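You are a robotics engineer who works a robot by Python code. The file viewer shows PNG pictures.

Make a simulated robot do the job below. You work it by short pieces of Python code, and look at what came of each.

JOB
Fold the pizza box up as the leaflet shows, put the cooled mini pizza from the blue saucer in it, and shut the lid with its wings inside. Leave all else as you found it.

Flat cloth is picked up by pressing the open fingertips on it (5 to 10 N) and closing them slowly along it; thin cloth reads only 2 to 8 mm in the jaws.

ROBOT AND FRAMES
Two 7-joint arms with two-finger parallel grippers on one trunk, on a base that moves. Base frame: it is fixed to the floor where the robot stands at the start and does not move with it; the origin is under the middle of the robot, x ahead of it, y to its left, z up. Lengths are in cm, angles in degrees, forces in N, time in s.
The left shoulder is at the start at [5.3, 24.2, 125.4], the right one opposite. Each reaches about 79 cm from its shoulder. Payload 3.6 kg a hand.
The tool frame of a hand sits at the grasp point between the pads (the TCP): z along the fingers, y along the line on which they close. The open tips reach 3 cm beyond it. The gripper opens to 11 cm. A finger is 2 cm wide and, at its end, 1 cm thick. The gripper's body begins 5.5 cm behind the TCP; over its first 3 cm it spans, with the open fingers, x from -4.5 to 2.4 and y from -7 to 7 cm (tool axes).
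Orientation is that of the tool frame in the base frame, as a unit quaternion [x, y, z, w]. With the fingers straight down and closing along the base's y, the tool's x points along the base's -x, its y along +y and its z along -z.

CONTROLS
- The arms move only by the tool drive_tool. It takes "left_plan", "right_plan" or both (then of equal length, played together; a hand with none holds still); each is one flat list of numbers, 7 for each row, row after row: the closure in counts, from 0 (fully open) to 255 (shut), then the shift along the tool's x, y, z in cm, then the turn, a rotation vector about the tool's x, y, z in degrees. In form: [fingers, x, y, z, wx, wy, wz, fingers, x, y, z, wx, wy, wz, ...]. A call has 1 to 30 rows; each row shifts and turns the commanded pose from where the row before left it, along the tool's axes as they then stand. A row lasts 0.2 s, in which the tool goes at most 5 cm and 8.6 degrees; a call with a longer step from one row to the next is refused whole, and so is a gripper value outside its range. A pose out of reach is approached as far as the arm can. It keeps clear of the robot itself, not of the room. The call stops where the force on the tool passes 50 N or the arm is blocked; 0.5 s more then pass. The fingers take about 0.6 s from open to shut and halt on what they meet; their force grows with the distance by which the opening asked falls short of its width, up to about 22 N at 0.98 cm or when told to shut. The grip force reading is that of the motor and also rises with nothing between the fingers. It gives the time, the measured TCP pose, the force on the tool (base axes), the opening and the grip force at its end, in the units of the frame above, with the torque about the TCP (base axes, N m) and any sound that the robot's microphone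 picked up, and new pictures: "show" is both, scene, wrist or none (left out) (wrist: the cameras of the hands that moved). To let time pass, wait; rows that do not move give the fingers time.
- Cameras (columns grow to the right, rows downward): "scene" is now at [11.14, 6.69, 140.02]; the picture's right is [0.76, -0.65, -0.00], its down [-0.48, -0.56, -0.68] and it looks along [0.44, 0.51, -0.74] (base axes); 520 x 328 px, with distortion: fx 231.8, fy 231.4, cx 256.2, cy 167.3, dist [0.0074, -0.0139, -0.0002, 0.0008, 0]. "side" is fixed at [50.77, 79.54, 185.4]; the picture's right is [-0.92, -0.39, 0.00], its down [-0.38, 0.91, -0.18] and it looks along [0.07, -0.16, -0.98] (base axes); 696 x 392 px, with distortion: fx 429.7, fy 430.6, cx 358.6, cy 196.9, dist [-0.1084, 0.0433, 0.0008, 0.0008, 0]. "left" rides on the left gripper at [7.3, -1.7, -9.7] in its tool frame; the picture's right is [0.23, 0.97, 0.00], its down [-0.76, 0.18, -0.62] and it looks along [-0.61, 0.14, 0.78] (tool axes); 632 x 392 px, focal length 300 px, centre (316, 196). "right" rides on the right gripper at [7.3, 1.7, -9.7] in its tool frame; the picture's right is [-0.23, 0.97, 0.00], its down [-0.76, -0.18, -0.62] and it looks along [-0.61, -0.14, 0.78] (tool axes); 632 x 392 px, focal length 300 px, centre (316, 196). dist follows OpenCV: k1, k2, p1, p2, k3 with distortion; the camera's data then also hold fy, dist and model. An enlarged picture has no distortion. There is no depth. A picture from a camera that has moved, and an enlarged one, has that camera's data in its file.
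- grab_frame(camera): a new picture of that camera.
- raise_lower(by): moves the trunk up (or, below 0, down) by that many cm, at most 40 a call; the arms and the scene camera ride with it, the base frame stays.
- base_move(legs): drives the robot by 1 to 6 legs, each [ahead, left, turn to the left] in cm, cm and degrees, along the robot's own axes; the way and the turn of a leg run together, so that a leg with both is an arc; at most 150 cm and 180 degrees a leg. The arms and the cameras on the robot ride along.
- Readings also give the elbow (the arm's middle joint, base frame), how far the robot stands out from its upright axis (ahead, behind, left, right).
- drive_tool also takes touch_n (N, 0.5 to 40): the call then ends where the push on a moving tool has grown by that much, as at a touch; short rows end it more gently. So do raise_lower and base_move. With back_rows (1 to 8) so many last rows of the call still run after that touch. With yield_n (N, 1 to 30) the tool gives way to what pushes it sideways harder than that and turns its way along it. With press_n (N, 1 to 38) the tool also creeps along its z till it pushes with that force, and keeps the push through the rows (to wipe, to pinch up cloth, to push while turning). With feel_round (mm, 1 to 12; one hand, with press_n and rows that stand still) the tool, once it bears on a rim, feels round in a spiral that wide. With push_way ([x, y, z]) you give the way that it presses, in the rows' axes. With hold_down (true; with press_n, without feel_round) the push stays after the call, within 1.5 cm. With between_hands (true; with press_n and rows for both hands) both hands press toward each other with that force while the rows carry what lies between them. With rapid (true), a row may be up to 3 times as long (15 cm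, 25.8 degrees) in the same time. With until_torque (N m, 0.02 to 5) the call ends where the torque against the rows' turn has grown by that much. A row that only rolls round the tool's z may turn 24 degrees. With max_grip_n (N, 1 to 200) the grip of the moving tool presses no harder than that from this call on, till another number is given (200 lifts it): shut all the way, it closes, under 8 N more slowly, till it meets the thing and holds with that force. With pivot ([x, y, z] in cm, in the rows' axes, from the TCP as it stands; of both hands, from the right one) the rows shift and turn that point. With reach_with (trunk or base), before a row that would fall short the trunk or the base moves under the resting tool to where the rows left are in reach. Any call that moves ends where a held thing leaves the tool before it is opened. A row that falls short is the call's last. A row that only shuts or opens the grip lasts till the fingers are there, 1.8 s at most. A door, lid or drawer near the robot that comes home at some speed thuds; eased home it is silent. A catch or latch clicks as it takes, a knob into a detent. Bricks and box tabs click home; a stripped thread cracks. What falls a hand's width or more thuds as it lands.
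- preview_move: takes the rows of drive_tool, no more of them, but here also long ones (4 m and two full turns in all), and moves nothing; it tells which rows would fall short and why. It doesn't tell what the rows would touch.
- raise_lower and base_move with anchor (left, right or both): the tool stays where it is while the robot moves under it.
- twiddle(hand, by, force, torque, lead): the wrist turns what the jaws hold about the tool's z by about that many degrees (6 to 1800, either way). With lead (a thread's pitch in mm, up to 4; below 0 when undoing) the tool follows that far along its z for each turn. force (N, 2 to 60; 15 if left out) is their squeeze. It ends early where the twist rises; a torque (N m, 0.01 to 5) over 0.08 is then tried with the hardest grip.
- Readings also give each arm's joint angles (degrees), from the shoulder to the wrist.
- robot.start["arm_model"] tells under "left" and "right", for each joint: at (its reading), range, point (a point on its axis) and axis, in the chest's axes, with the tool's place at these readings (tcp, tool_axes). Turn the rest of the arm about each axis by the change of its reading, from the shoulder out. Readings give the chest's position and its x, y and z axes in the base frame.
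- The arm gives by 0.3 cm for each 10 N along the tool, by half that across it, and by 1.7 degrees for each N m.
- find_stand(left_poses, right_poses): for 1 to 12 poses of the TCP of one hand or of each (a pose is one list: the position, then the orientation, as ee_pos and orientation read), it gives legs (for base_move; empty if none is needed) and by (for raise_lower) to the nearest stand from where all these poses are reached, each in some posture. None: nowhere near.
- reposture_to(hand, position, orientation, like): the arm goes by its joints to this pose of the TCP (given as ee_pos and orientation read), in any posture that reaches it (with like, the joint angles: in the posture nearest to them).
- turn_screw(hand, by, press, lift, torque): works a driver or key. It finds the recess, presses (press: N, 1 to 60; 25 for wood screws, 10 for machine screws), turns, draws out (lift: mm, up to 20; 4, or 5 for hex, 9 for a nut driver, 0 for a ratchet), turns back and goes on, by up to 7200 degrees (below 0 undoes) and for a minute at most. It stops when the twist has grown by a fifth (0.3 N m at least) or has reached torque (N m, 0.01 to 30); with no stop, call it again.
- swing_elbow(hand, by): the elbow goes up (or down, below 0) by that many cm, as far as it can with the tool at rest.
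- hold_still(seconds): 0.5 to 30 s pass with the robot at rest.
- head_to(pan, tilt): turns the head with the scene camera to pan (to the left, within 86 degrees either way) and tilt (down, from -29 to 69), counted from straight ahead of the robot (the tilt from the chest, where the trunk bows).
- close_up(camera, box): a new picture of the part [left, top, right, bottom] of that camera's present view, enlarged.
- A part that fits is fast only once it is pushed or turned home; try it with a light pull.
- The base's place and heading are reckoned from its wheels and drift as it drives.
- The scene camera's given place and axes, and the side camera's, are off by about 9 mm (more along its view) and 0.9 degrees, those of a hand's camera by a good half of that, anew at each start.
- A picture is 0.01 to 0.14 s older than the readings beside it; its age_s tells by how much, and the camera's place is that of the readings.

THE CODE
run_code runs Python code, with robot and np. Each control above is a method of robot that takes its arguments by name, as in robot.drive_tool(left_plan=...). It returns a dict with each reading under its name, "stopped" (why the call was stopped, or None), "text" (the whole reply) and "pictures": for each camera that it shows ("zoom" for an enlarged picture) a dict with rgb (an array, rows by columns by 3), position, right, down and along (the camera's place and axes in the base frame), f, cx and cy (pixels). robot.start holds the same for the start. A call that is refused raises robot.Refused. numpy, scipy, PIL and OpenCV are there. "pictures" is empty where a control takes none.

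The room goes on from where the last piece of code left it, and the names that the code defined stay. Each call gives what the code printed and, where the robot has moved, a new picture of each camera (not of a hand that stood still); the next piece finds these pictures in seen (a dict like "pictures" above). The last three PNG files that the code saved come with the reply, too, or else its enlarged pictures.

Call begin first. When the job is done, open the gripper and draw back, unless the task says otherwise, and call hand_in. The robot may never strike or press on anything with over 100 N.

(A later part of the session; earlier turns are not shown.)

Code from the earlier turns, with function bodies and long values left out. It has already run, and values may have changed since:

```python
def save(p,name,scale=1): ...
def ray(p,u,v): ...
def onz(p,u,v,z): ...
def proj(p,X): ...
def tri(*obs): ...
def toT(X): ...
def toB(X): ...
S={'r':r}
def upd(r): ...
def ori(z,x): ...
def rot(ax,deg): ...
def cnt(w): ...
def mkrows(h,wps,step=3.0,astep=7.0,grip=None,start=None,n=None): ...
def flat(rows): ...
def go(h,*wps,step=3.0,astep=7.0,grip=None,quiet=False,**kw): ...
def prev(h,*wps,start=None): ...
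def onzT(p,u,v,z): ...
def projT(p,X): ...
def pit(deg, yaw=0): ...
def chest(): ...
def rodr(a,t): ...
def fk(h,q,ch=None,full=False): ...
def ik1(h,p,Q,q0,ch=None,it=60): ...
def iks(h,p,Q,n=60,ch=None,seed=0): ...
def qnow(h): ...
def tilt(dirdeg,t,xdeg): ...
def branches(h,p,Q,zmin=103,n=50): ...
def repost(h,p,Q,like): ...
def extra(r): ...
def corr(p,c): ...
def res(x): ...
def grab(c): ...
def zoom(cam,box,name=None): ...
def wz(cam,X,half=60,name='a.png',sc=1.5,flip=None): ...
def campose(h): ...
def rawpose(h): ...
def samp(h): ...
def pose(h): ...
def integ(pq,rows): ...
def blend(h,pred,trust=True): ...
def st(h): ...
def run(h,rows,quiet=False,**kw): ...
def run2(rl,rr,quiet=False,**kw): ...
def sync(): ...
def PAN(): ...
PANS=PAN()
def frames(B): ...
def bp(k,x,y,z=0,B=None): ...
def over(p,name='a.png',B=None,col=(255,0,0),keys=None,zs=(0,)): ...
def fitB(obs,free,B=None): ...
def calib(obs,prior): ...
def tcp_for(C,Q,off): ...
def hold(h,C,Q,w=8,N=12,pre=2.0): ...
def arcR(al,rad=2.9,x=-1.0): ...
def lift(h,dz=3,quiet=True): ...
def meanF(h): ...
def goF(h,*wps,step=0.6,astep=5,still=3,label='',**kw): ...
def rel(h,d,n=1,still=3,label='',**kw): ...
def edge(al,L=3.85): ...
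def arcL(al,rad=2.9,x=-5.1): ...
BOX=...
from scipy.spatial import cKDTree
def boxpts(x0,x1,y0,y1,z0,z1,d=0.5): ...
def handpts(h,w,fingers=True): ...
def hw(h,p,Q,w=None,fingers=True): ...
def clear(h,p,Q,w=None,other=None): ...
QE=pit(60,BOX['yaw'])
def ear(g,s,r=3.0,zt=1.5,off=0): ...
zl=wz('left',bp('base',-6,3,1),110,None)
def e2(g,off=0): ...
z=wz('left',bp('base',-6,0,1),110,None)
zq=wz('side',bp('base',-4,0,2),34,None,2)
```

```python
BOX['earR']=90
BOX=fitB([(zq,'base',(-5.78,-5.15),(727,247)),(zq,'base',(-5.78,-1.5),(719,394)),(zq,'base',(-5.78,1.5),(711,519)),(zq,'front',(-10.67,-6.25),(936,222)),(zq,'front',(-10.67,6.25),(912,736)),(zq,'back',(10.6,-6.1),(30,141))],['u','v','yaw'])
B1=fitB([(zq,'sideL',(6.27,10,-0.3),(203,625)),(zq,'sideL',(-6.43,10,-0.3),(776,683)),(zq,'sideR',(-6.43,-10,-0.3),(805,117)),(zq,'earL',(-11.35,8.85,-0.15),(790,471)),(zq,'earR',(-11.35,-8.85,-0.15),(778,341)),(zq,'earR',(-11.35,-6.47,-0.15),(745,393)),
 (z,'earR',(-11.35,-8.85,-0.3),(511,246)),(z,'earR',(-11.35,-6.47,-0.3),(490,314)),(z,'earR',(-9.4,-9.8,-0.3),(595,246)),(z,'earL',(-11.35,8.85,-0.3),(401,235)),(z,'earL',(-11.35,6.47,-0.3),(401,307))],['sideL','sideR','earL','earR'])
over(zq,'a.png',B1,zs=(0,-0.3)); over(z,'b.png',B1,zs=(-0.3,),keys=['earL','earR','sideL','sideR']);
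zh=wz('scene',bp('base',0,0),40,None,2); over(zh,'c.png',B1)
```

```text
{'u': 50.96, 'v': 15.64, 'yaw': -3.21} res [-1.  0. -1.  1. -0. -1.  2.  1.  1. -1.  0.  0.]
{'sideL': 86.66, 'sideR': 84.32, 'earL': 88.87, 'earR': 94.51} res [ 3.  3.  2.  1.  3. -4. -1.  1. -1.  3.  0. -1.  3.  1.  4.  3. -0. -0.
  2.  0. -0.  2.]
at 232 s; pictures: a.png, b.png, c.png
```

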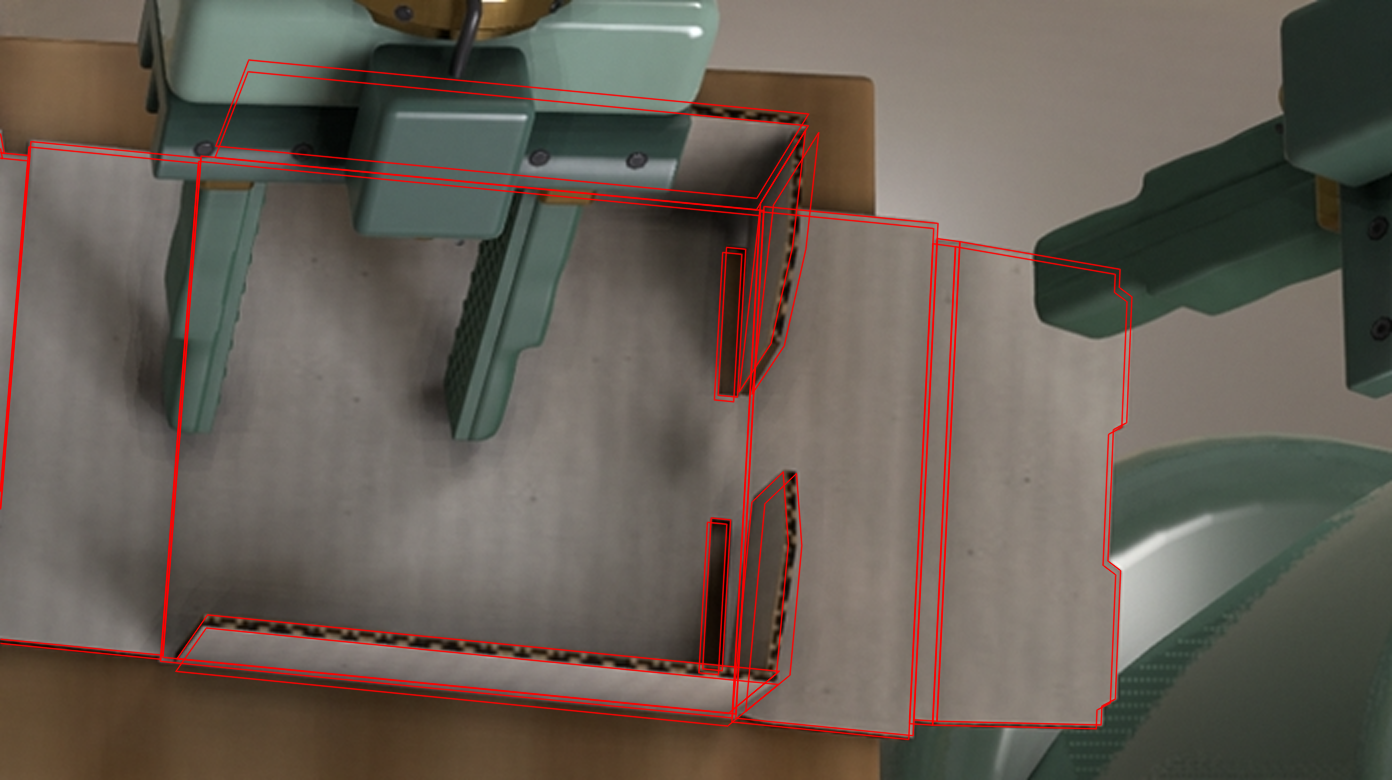

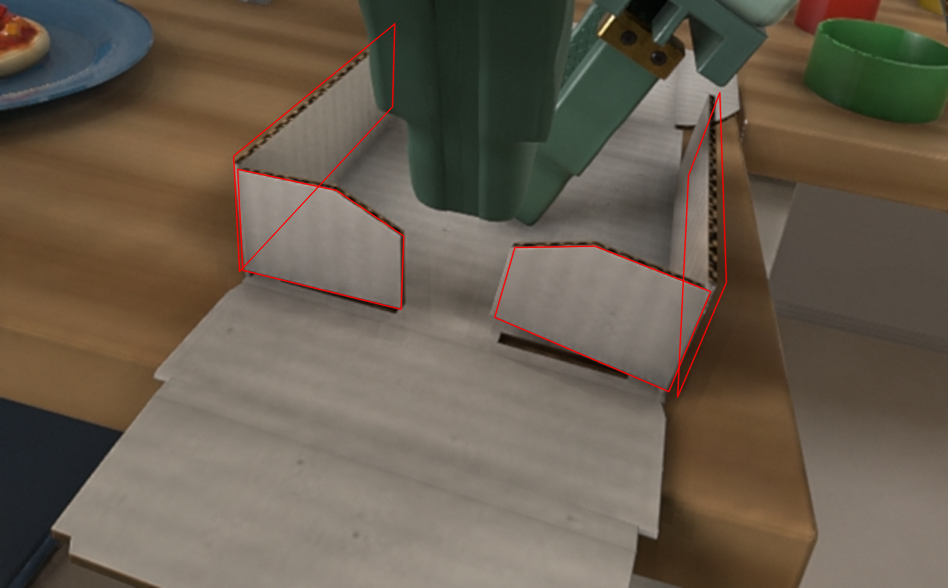

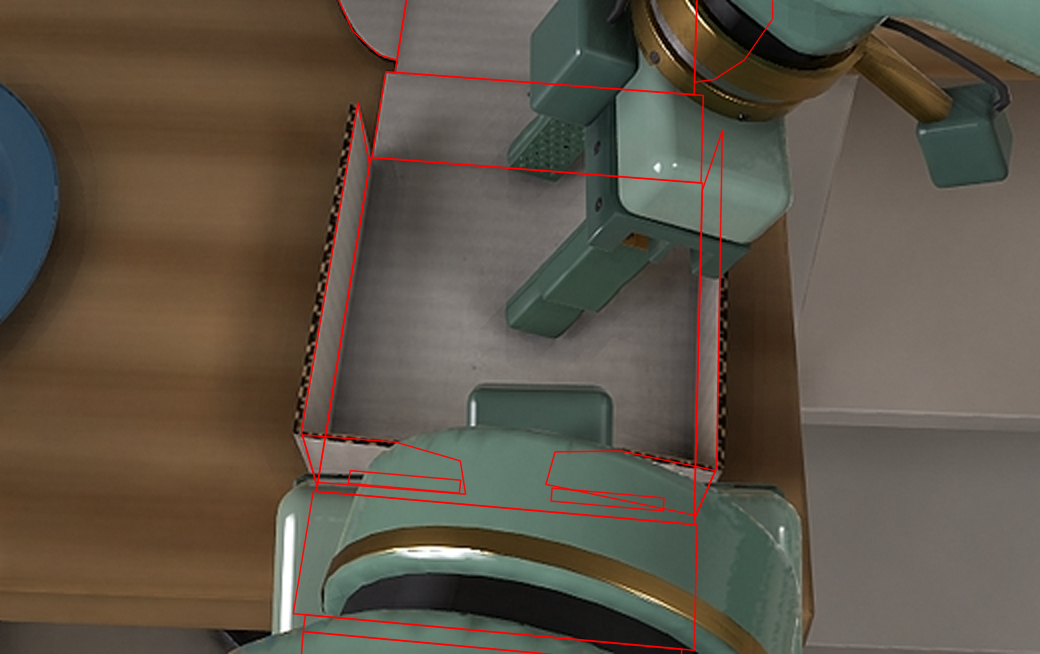

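```python
BOX=B1
for n,s in(('L',1),('R',-1)): PANS['ear'+n]=('side'+n,(-6.2,0),(0,1),[(-6.2,6.47*s),(-6.2,9.8*s),(-9.4,9.8*s),(-11.35,8.85*s),(-11.35,6.47*s)])
def QF(t): return rot('z',BOX['yaw'])*tilt(0,t,90)
QRh=rot('z',BOX['yaw'])*tilt(90,34,-90)
Ch=bp('base',2.6,-1.6); th=tcp_for(Ch,QRh,[1,0,3])
for t,x,zz,w in((0,-6.3,0.8,1.2),(0,-5.3,2,3),(30,-5,3.3,4.5),(45,-5.2,3.8,5)):
    print(clear('left',tcp_for(bp('base',x,0.5,zz),QF(t),[0,0,3]),QF(t),w,other=(th,QRh)))
go('left',([36,26,94],pit(70)),([36,22,94],QF(25)),quiet=True)
lift('right',1.5)
go('right',(th+[0,0,1.8],QRh,cnt(5.0)),step=1,astep=4,quiet=True)
hold('right',Ch,QRh,w=5.0,N=16,pre=-0.8)
def tipc(x,zz,t,y=0.3): return tcp_for(bp('base',x,y,zz),QF(t),[0,0,2.75])
s0=tipc(-14.3,-4.6,30)
prev('left',(s0+[-3,0,8],QF(30)),(s0+[-3,0,0],QF(30)),(s0,QF(30)),(tipc(-8,7,30),QF(30)),(tipc(-5,4,50),QF(50)))
zh=wz('scene',bp('base',0,0),50,None,2); over(zh,'c.png')
```

```text
(0.1, 89.6)
(0.2, 90.8)
(1.6, 87.5)
(2.5, 85.2)
   >> stopped in row 5 (right hand): the force on the tool changed by as much as was asked; the commanded pose now lies on the row's line, as far along as the tool got
r t=241.6 p=[53.31 12.95 83.31] cmd=[53.33 12.98 83.  ] z=[ 0.03  0.56 -0.83] x=[-0.04 -0.83 -0.56] F=[-1.18 -1.69 15.5 ] w=5.01 gf=0.1 
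left hand would fall short: row 1 (row 1: the arm would meet the robot's body; short by 3.3 cm and 2.0 degrees; another posture of the arm reaches the last pose; with reach_with the robot looks for a place from which the rows are in reach)
at 242 s; pictures: scene, right, left, side, c.png
```

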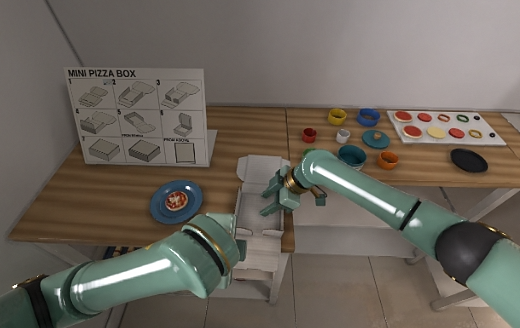

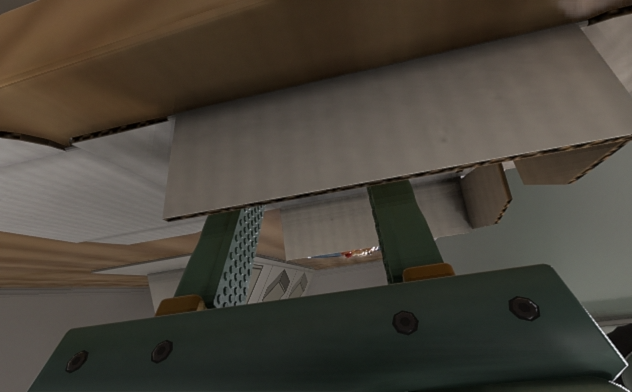

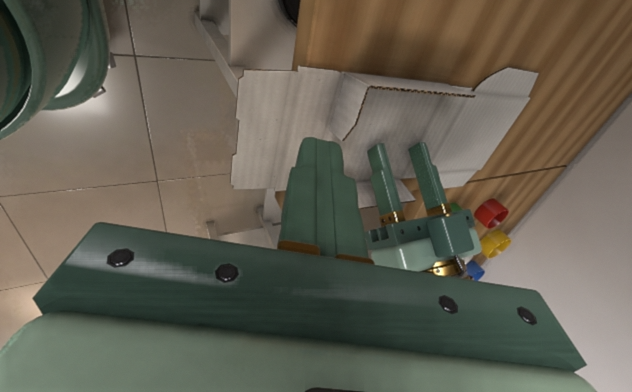

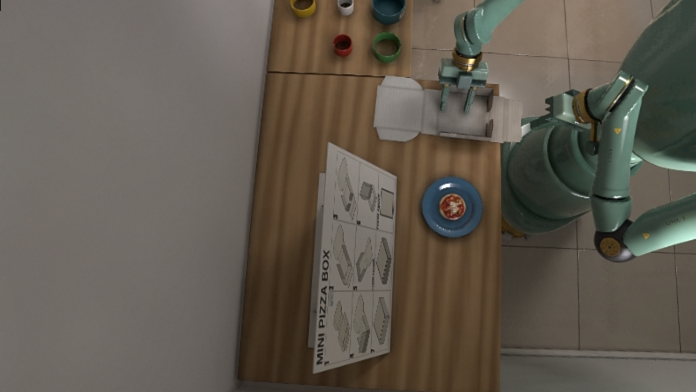

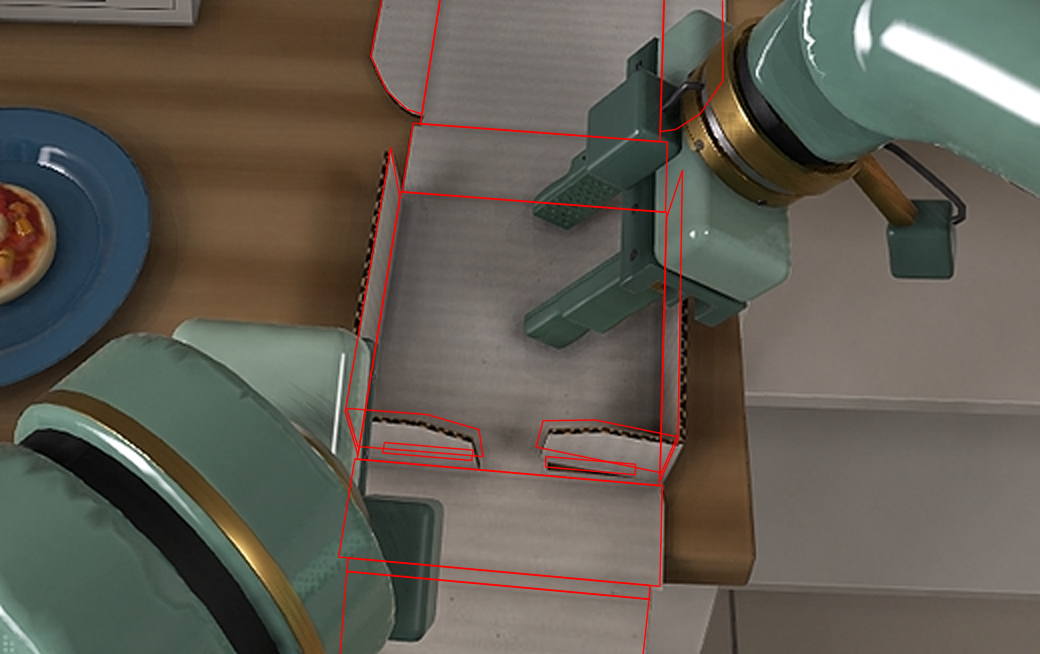

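```python
QL=rot('z',BOX['yaw'])*tilt(-90,35,90)
def fA(al,y=4.2,r=6.3):
    a=np.radians(al); return tcp_for(bp('base',-6.6-r*np.cos(a)-0.9*np.sin(a),y,r*np.sin(a)-0.3),QL,[-1,0,3])
s0=tcp_for(bp('base',-13.2,4.2,-3.0),QL,[-1,0,3])
prev('left',(s0+[0,4,9],QL),(s0+[0,4,0],QL),(s0,QL),(fA(50),QL))
go('left',(s0+[0,4,9],QL),(s0+[0,4,0],QL),quiet=True)
goF('left',(s0,QL),label='under')
goF('left',(s0+[0,0,2.5],QL),label='up')
for al in(15,35,55):
    goF('left',(fA(al),QL),label=al)
z=wz('left',bp('base',-10,3,3),130,None); over(z,'a.png',dict(BOX,front=55))
```

```text
every row is in reach
under l [38.13 23.15 79.3 ] cmd [38.15 23.12 79.24] F [ 0.02  0.52 -0.05] other [-0.88 -2.22 15.64] 
up l [38.11 23.11 81.68] cmd [38.16 23.11 81.71] F [-0.27  2.65 -2.  ] other [-1.06 -2.46 15.73] 
15 l [38.37 23.06 83.41] cmd [38.42 23.08 83.51] F [-0.95  2.53 -0.74] other [-0.59 -2.78 15.25] 
35 l [38.96 23.   85.5 ] cmd [39.05 23.04 85.52] F [-0.62  0.97 -1.4 ] other [-0.96 -2.6  15.43] 
55 l [40.39 23.11 87.21] cmd [40.4  23.01 87.11] F [-0.44  1.52 -1.63] other [-0.73 -2.44 15.12]
at 253 s; pictures: scene, left, side, a.png
```

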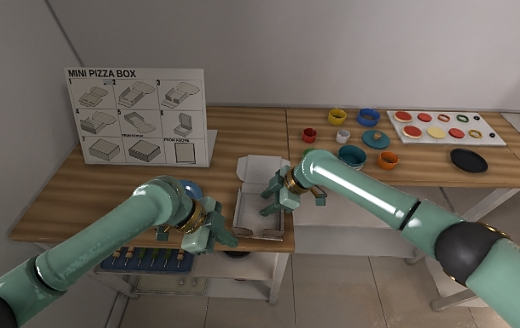

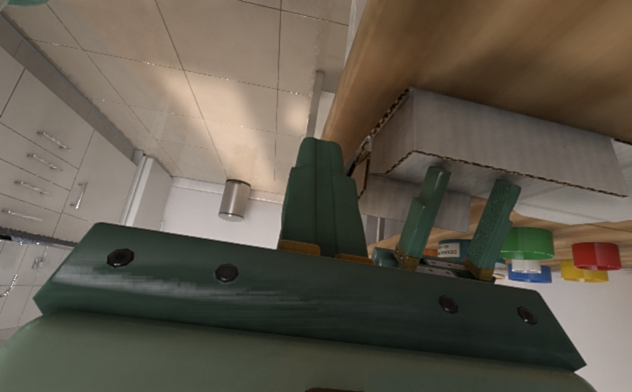

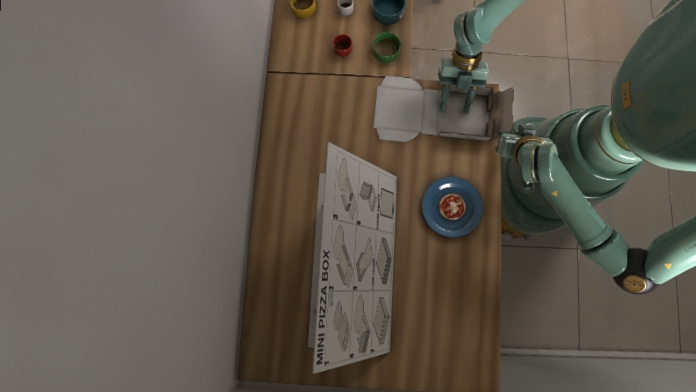

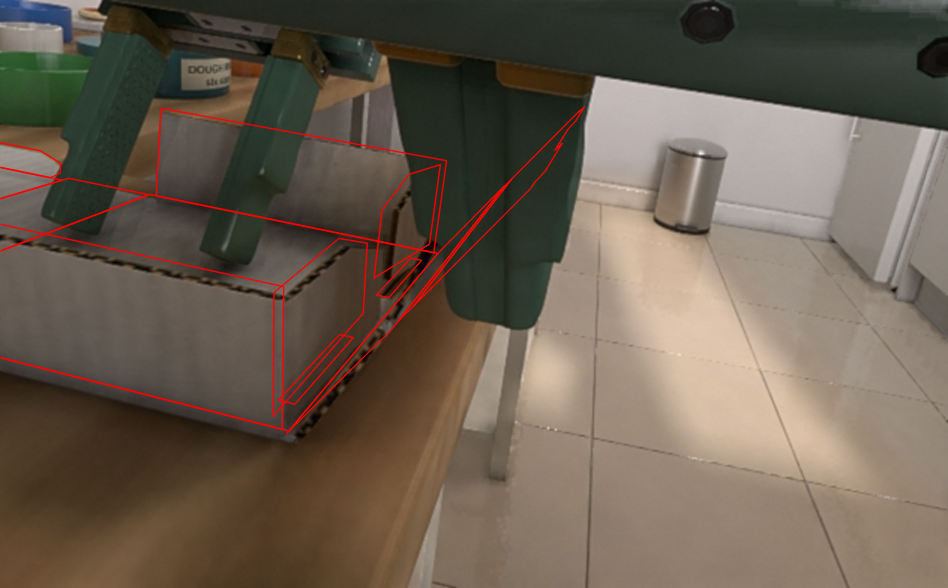

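```python
for al in(72,88,100):
    goF('left',(fA(al),QL),label=al)
z1_=wz('left',bp('base',-7,3,3),130,None); over(z1_,'b.png',dict(BOX,front=90))
goF('left',(fA(80),QL),(fA(60),QL),(fA(45),QL),(fA(45)+[0,5,0],QL))
go('left',(bp('base',-7,13,8),QL),quiet=True)
z=wz('left',bp('base',-8,5,3),100,None); over(z,'a.png',dict(BOX,front=58))
```

```text
72 l [41.93 22.68 87.88] cmd [41.95 22.84 87.9 ] F [-0.8   0.85 -0.21] other [-0.34 -2.1  15.01] 
88 l [43.42 22.74 88.17] cmd [43.58 22.79 88.2 ] F [-1.37 -0.6  -0.56] other [-0.46 -1.91 14.93] 
100 l [44.77 23.02 88.09] cmd [44.96 22.73 88.12] F [-8.25  2.36  1.05] other [ 4.   -0.74 15.47] 
 l [39.79 28.24 86.26] cmd [39.7  28.08 86.34] F [-0.4  -0.12 -0.2 ] other [ 2.52 -0.56 15.99]
at 262 s; pictures: scene, left, side, b.png, a.png
```

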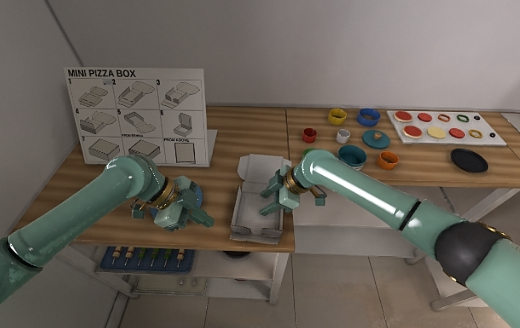

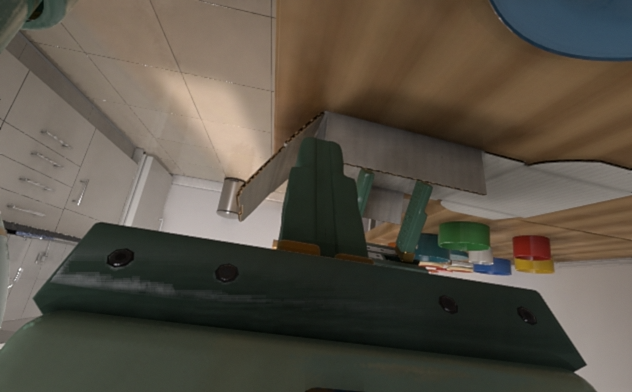

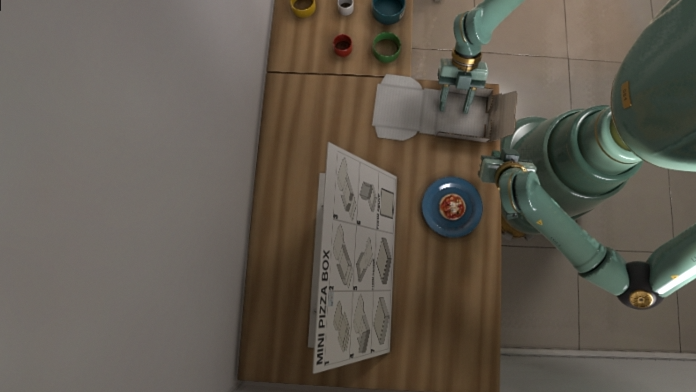

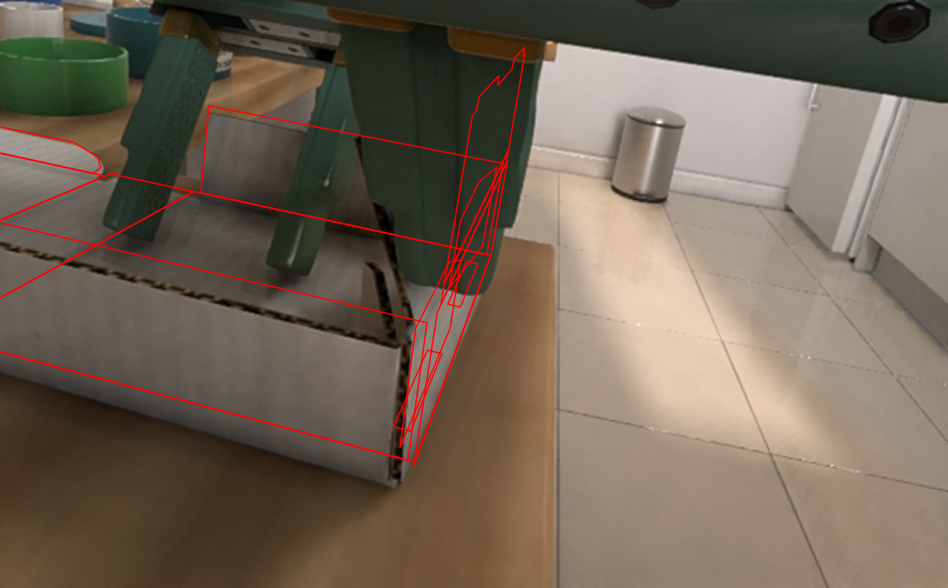

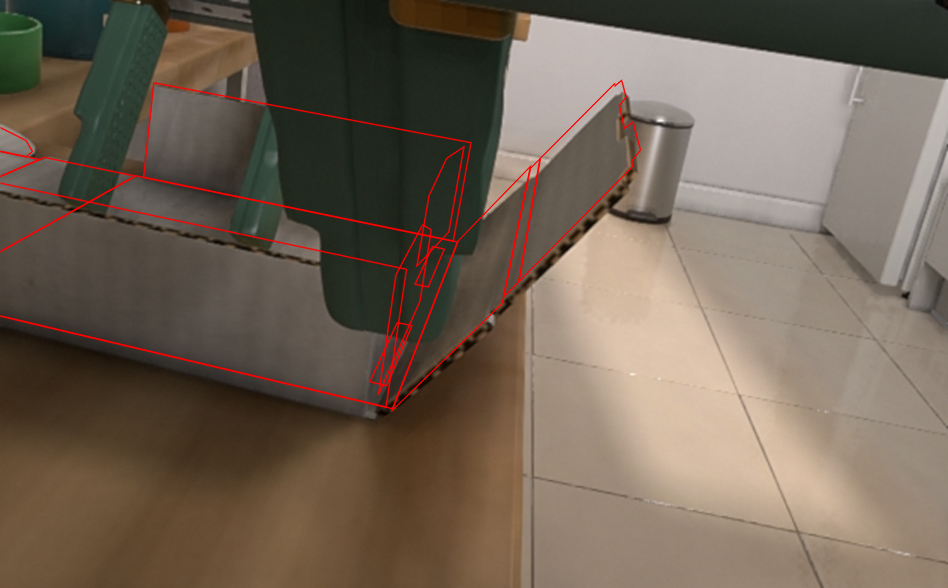

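```python
zq=wz('side',bp('base',-1,0,2),36,None,2); over(zq,'a.png',dict(BOX,front=56)); 
zh=wz('scene',bp('base',-2,0,2),42,None,2); save(zh,'b.png')
```

```text
at 262 s; pictures: a.png, b.png
```

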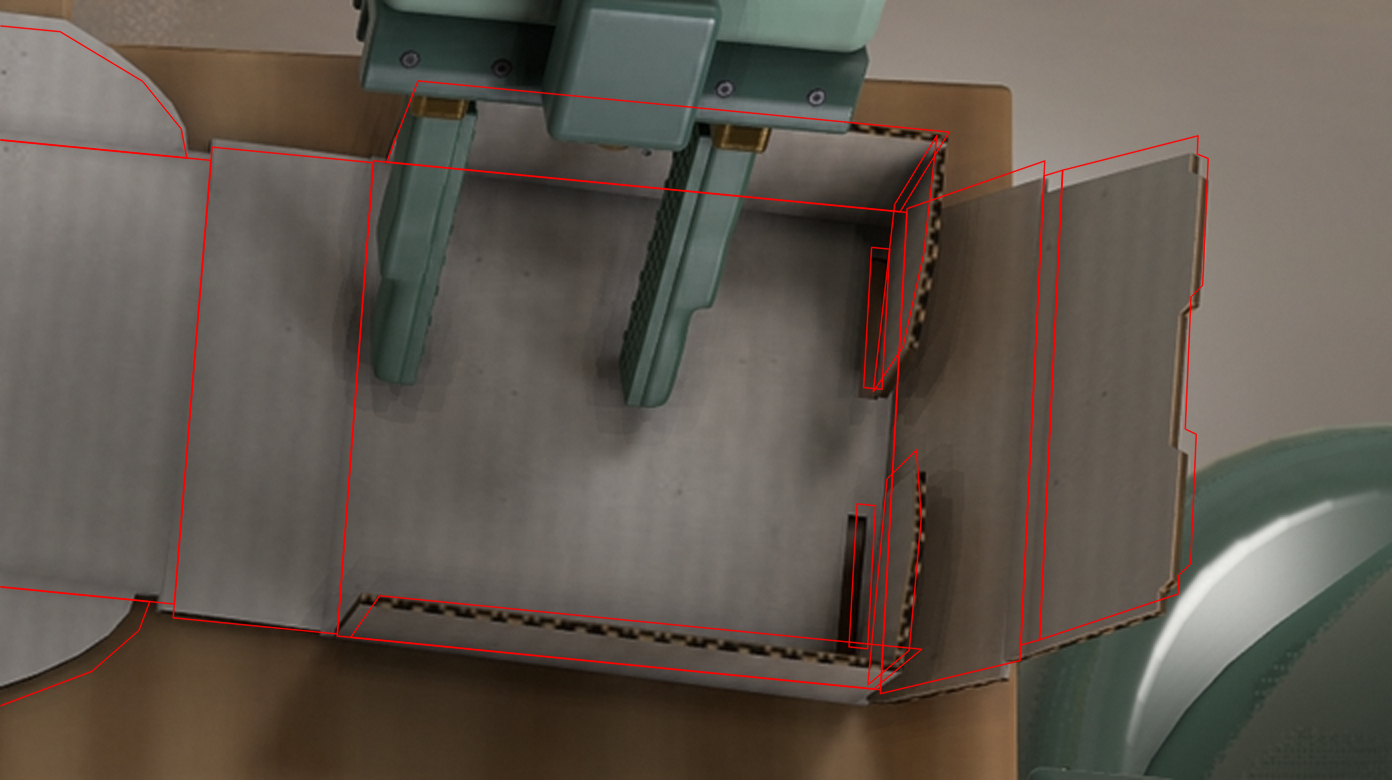

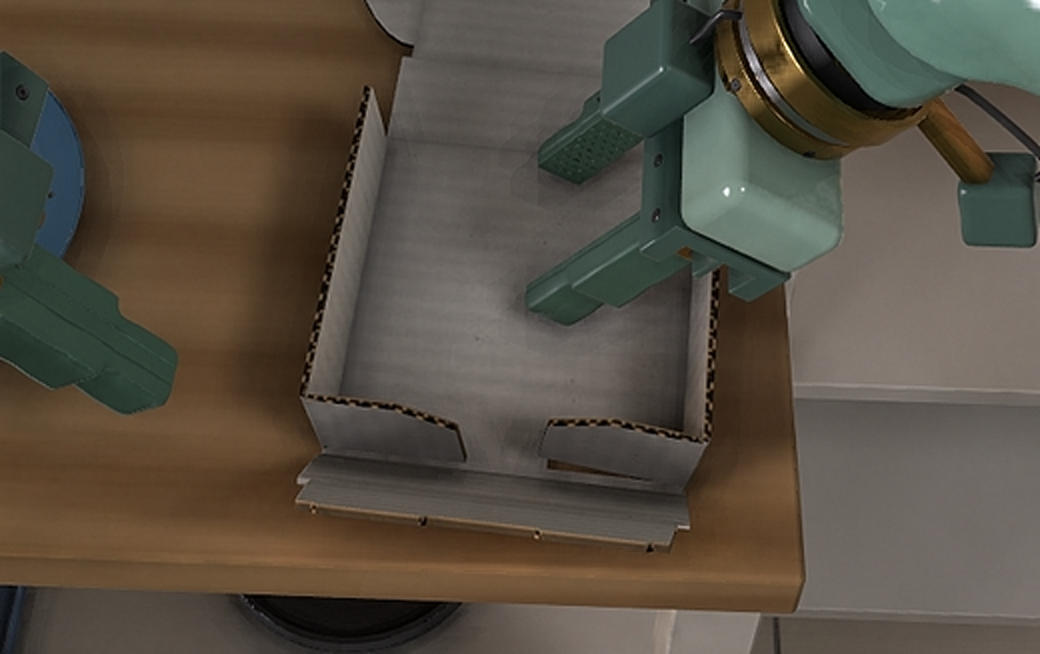

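```python
BOX=fitB([(zq,'base',(-5.78,1.5),(849,514)),(zq,'base',(-5.78,-1.5),(860,395)),(zq,'back',(10.6,-6.1),(212,140)),(zq,'back',(10.6,6.1),(160,608)),(zh,'back',(10.6,6.1),(402,57)),(zq,'sideL',(6.27,10,-0.15),(361,598)),(zq,'front',(-10.67,6.25),(1007,677)),(zq,'front',(-10.67,-6.25),(1042,178))],['u','v','yaw','front'],dict(BOX,front=56))
def surf(al,be,r):
    """point on the outer face of the inner flap, r from hinge 2; and its outward normal, in box x,z"""
    dd=lambda a:np.array([-np.cos(np.radians(a)),np.sin(np.radians(a))])
    h1=np.array([-6.6,0])+4.07*dd(al); h2=h1+0.53*dd(al+be/2); d=dd(al+be); n=np.array([-d[1],d[0]])
    return h2+r*d+0.3*n,n
def pB(al,be,t,r=3.2,off=0,y=1.8):
    s,n=surf(al,be,r); yv=np.array([np.cos(np.radians(t)),np.sin(np.radians(t))])
    c=s+(0.75*abs(n@yv)+0.25+off)*n
    return tipc(c[0],c[1],t,y),QF(t)
for a in((50,0),(90,0),(90,45),(90,100)): print(a,pB(*a,20)[0],clear('left',*pB(*a,20),0))
p0,Q0=pB(48,0,20,off=0.8)
prev('left',(p0+[0,8,1],Q0),(p0,Q0),pB(90,0,20),pB(90,100,20))
go('left',(p0+[0,8,1],Q0),(p0,Q0),quiet=True)
goF('left',pB(60,0,20),pB(72,5,20),label='72')
goF('left',pB(82,10,20),pB(90,15,20),label='90')
for be in(35,55,75,95):
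    goF('left',pB(90,be-10,20,r=3.2+0.3*(be>70)),pB(90,be,20,r=3.2+0.3*(be>70)),label=be)
    if np.linalg.norm(meanF('left'))>9: break
z=wz('left',bp('base',-6,3,3),110,None); over(z,'a.png',dict(BOX,front=90,strip=be/2,inner=be/2),keys=['front','strip','inner'])
```

```text
{'u': 51.13, 'v': 15.76, 'yaw': -4.86, 'front': 55.24} res [-2. -0. -3.  3.  1.  0. -0.  1. -0. -2.  3. -0. -2. -2.  4. -2.]
(50, 0) [37.82 18.7  88.08] (7.8, 90.9)
(90, 0) [42.52 18.3  90.71] (5.3, 93.5)
(90, 45) [45.61 18.04 90.35] (4.7, 93.1)
(90, 100) [47.47 17.88 87.68] (3.0, 90.5)
every row is in reach
72 l [40.36 18.5  90.16] cmd [40.39 18.49 90.13] F [-0.13 -0.24 -0.16] other [ 2.43 -0.34 16.31] 
90 l [43.54 18.27 90.83] cmd [43.54 18.23 90.88] F [-0.91  0.11 -0.41] other [ 2.63 -0.75 16.06] 
35 l [44.78 18.01 90.49] cmd [44.96 18.09 90.67] F [-3.94  2.28 -4.47] other [ 3.1  -0.59 15.99] 
55 l [46.08 17.96 89.9 ] cmd [46.17 17.98 89.9 ] F [-2.8   0.    0.48] other [ 3.35 -0.1  16.07] 
75 l [47.31 17.91 88.82] cmd [47.3  17.9  88.88] F [-1.89 -0.05  1.59] other [ 3.36 -0.24 15.97] 
95 l [47.71 17.85 88.04] cmd [47.71 17.86 87.9 ] F [-2.27 -0.14  2.17] other [ 3.46 -0.11 15.46]
at 275 s; pictures: scene, left, side, a.png
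```

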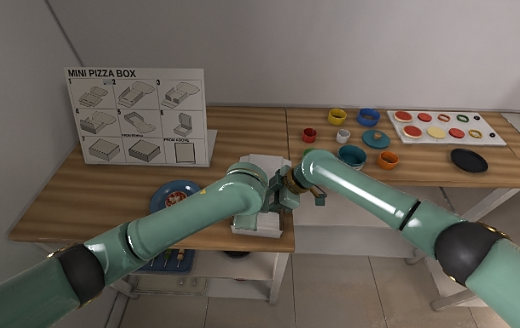

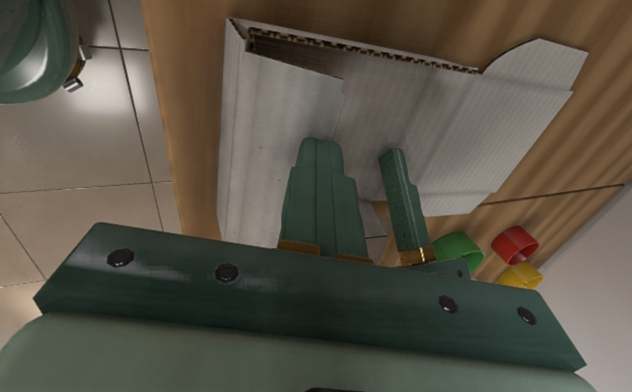

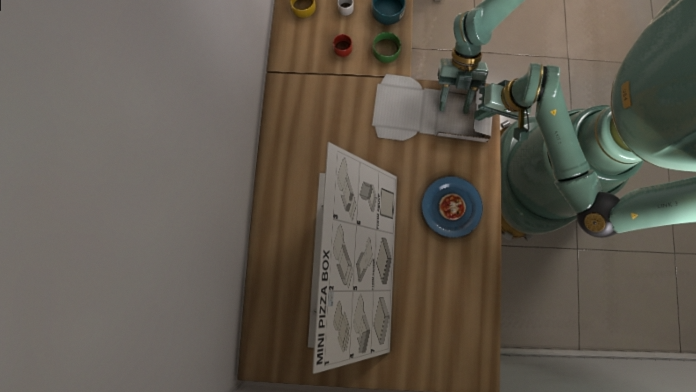

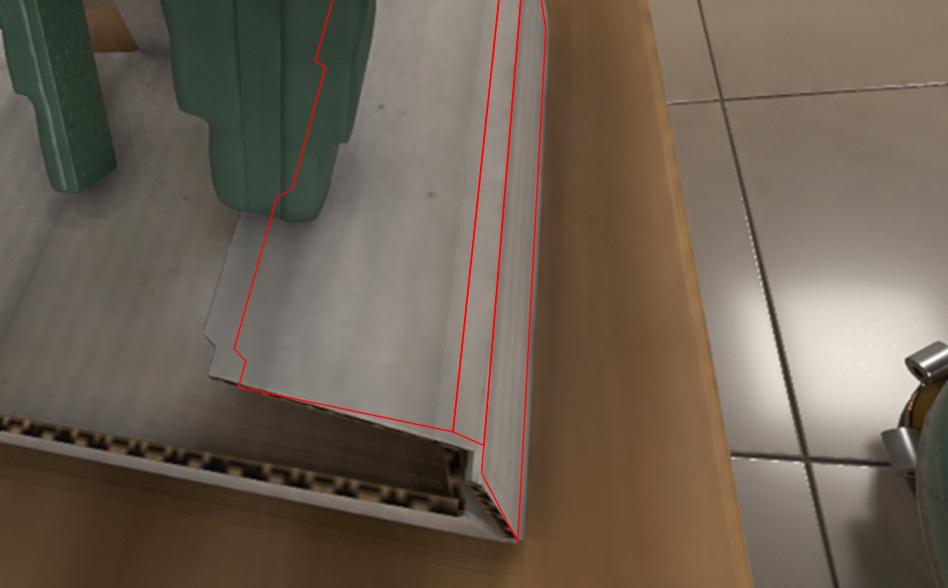

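```python
Bx=dict(BOX,front=90,strip=95,inner=0)
zr=wz('right',bp('base',-5,-4,3),100,None); save(zr,'a.png'); over(zr,'b.png',Bx,keys=['front','strip','inner','sideR'])
zl=wz('left',bp('base',-5.5,5.5,3),50,None); over(zl,'c.png',Bx,keys=['front','strip','inner','sideL'],zs=(-0.3,))
```

```text
at 275 s; pictures: a.png, b.png, c.png
```

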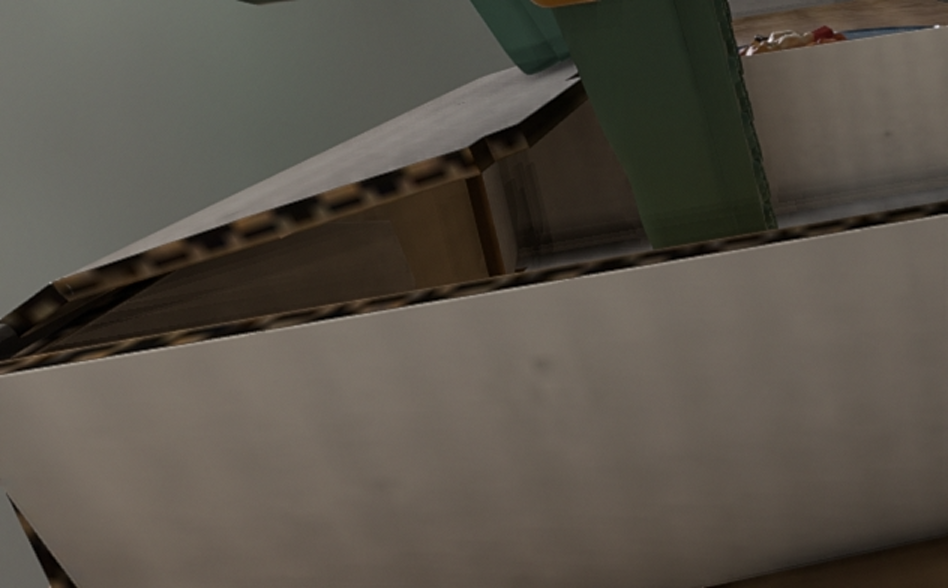

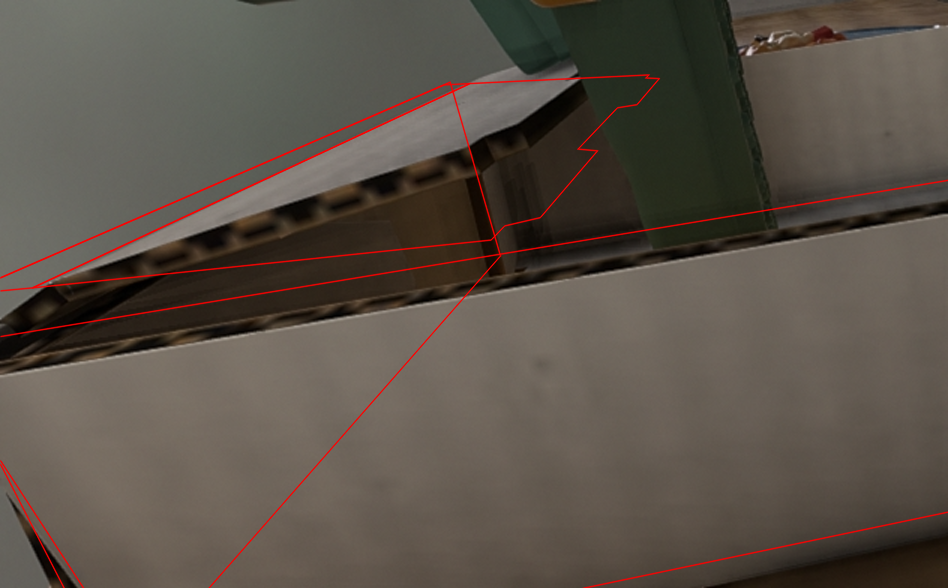

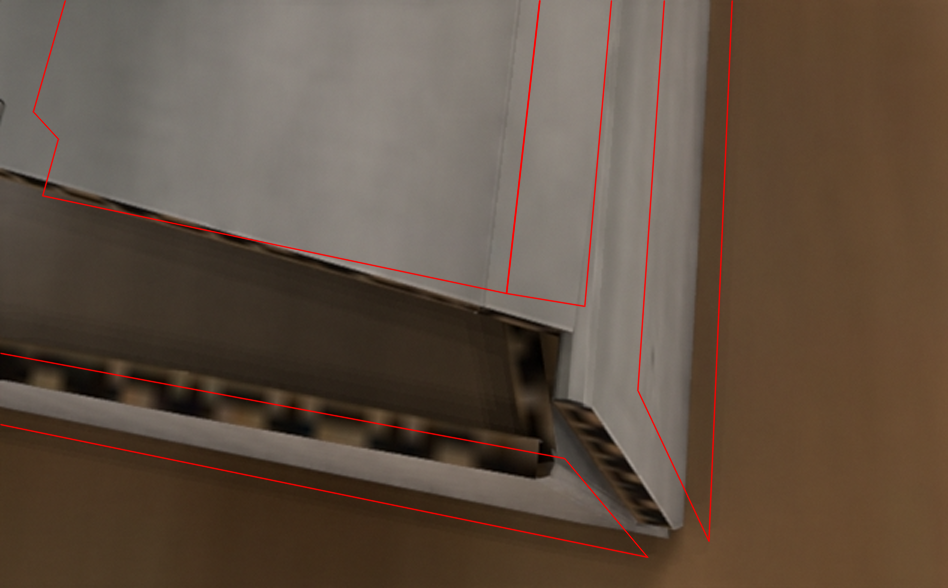

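```python
goF('left',pB(90,75,20,off=0.1),pB(90,55,20,off=0.2),pB(85,40,20,off=0.3),pB(70,35,20,off=0.4),pB(55,30,20,off=0.8),step=1.0)
p,q=pose('left'); go('left',(p+[-0.5,8,0],q),(bp('base',-9,13.5,6),rot('z',BOX['yaw'])*tilt(-90,25,90)),quiet=True)
z=wz('left',bp('base',-7,5,3.5),100,None); save(z,'a.png')
zq=wz('side',bp('base',-1,0,2),36,None,2); over(zq,'b.png',dict(BOX,front=57,strip=30,inner=5)); 
```

```text
l [38.99 18.65 89.79] cmd [38.94 18.61 89.76] F [-0.37 -0.12 -0.14] other [ 2.56 -0.12 15.99]
at 280 s; pictures: scene, left, side, a.png, b.png
```

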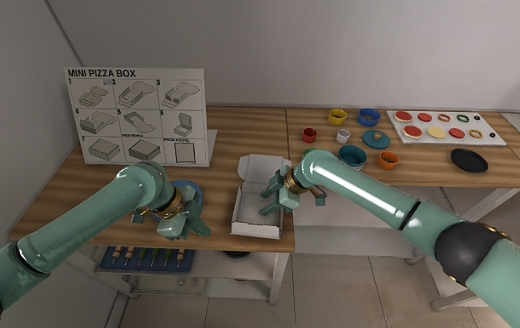

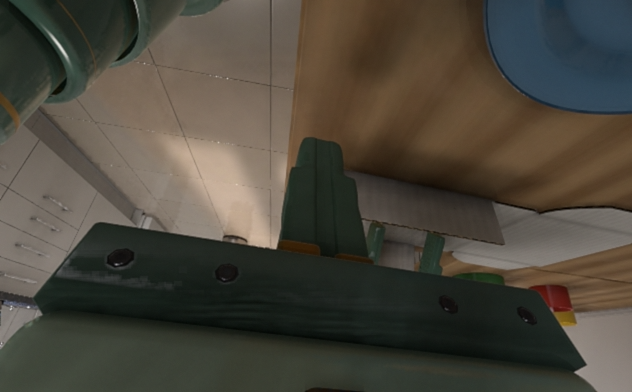

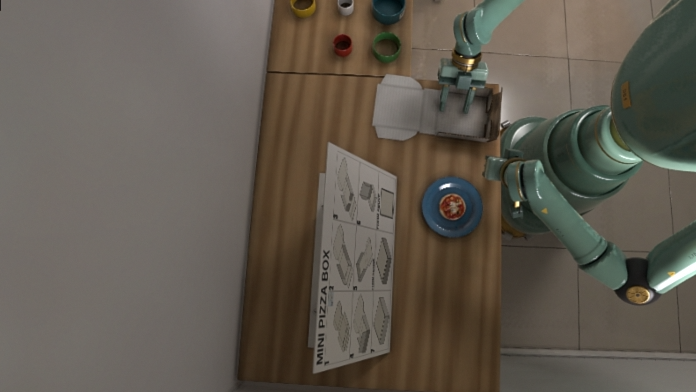

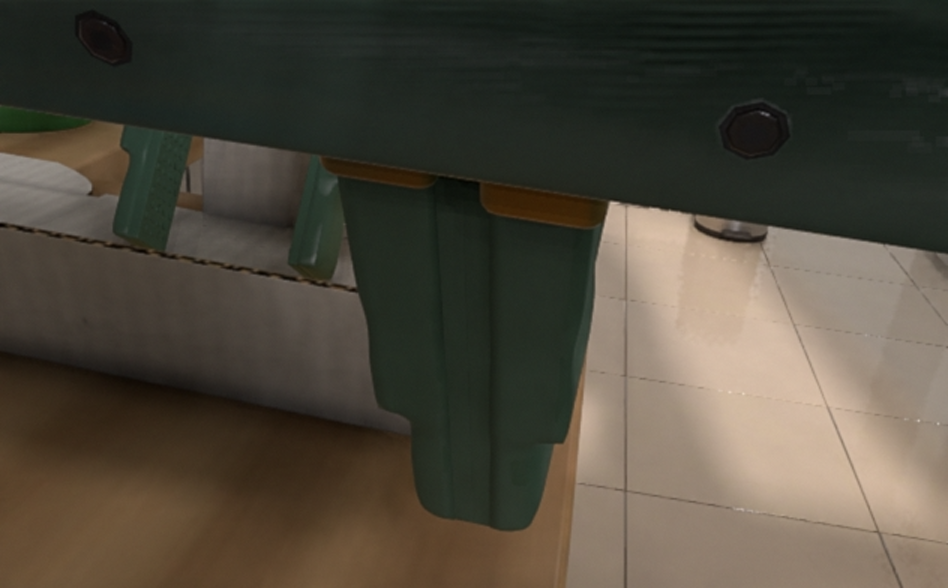

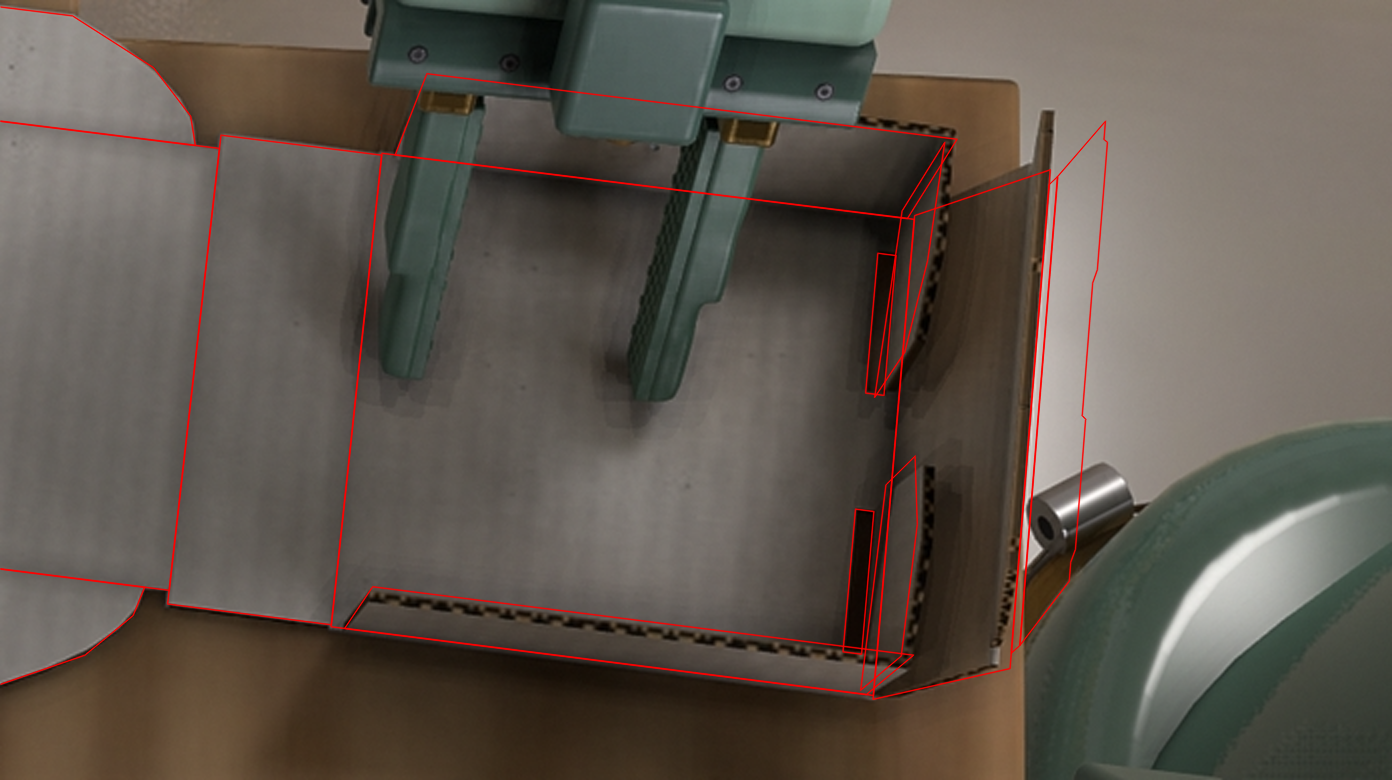

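```python
def surf(al,be,r):
    dd=lambda a:np.array([-np.cos(np.radians(a)),np.sin(np.radians(a))])
    h1=np.array([-6.6,0])+4.07*dd(al); h2=h1+0.53*dd(al+min(0.72*be,90)); d=dd(al+be); n=np.array([-d[1],d[0]])
    return h2+r*d+0.3*n,n
YC=1.9
def pC(al,be,t=None,w=None,O=None,r=2.8,off=0):
    s,n=surf(al,be,r)
    if O is not None:
        d=s-np.array(O); w=np.linalg.norm(d); t=np.degrees(np.arctan2(d[1],d[0]))
    yv=np.array([np.cos(np.radians(t)),np.sin(np.radians(t))]); zv=np.array([yv[1],-yv[0]])
    E=s+(max(0,-n@(0.75*yv-0.25*zv)+0.25)*(be<100)+off)*n
    if w is None: w=(E[0]+6.95)/yv[0]
    return tcp_for(bp('base',E[0],YC,E[1]),QF(t),[0,w/2,3]),QF(t),cnt(w)
W=[pC(55,42,20,4.8,off=0.8),pC(68,45,24,4.8),pC(80,48,30,4.8),pC(90,55,38,4.8),pC(90,70,O=(-7.25,2.7)),pC(90,85,O=(-7.05,2.5)),pC(90,100,O=(-6.95,2.4)),pC(90,115,O=(-6.95,2.4)),pC(90,130,t=0),pC(90,145,t=0),pC(90,160,t=0)]
for w_ in W: print(w_[0],round(11*(1-w_[2]/255),2),clear('left',w_[0],w_[1],11*(1-w_[2]/255)))
prev('left',(W[0][0]+[0,9,1],W[0][1]),*[w_[:2] for w_ in W])
go('left',(W[0][0]+[0,9,1],W[0][1],W[0][2]),W[0],quiet=True)
for i in(1,2,3,4,5):
    goF('left',W[i],step=0.5,astep=3,label=i); print('   w',S['r']['left_width'],S['r']['left_finger_force'])
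z=wz('left',bp('base',-6,3,3),100,None); save(z,'a.png')
zr=wz('right',bp('base',-6,-4,3),110,'b.png')
```

```text
[37.53 18.82 89.2 ] 4.8 (7.1, 92.0)
[40.17 18.6  89.31] 4.8 (5.4, 91.5)
[41.91 18.45 88.79] 4.8 (4.9, 90.1)
[43.44 18.32 87.55] 4.8 (4.6, 87.6)
[43.96 18.28 86.82] 4.64 (4.0, 86.6)
[44.48 18.23 86.54] 4.37 (3.5, 87.4)
[44.97 18.19 86.29] 4.02 (3.0, 88.4)
[45.45 18.15 86.06] 3.64 (2.8, 89.8)
[45.97 18.11 85.83] 3.22 (1.9, 91.3)
[45.73 18.13 85.28] 2.73 (1.6, 90.8)
[45.42 18.15 84.87] 2.12 (1.5, 90.4)
every row is in reach
1 l [40.23 18.53 89.17] cmd [40.19 18.58 89.28] F [ 0.34 -0.15  0.25] other [ 2.29 -0.49 16.5 ] 
   w 4.83 0.0
2 l [41.93 18.44 88.96] cmd [41.92 18.45 88.84] F [-0.12  0.24  0.45] other [ 2.15  0.07 16.41] 
   w 4.83 0.0
3 l [43.19 18.34 87.6 ] cmd [43.38 18.33 87.56] F [-0.25 -0.82  0.05] other [ 2.34 -0.36 16.06] 
   w 4.82 0.1
4 l [43.72 18.31 87.  ] cmd [43.9  18.29 86.87] F [-0.64  0.05  1.14] other [ 2.68 -0.11 16.06] 
   w 4.69 0.5
5 l [44.57 18.28 86.55] cmd [44.5  18.24 86.54] F [ 0.32 -0.63  2.45] other [ 2.37 -0.35 15.8 ] 
   w 4.42 0.5
at 289 s; pictures: scene, left, side, a.png, b.png
```

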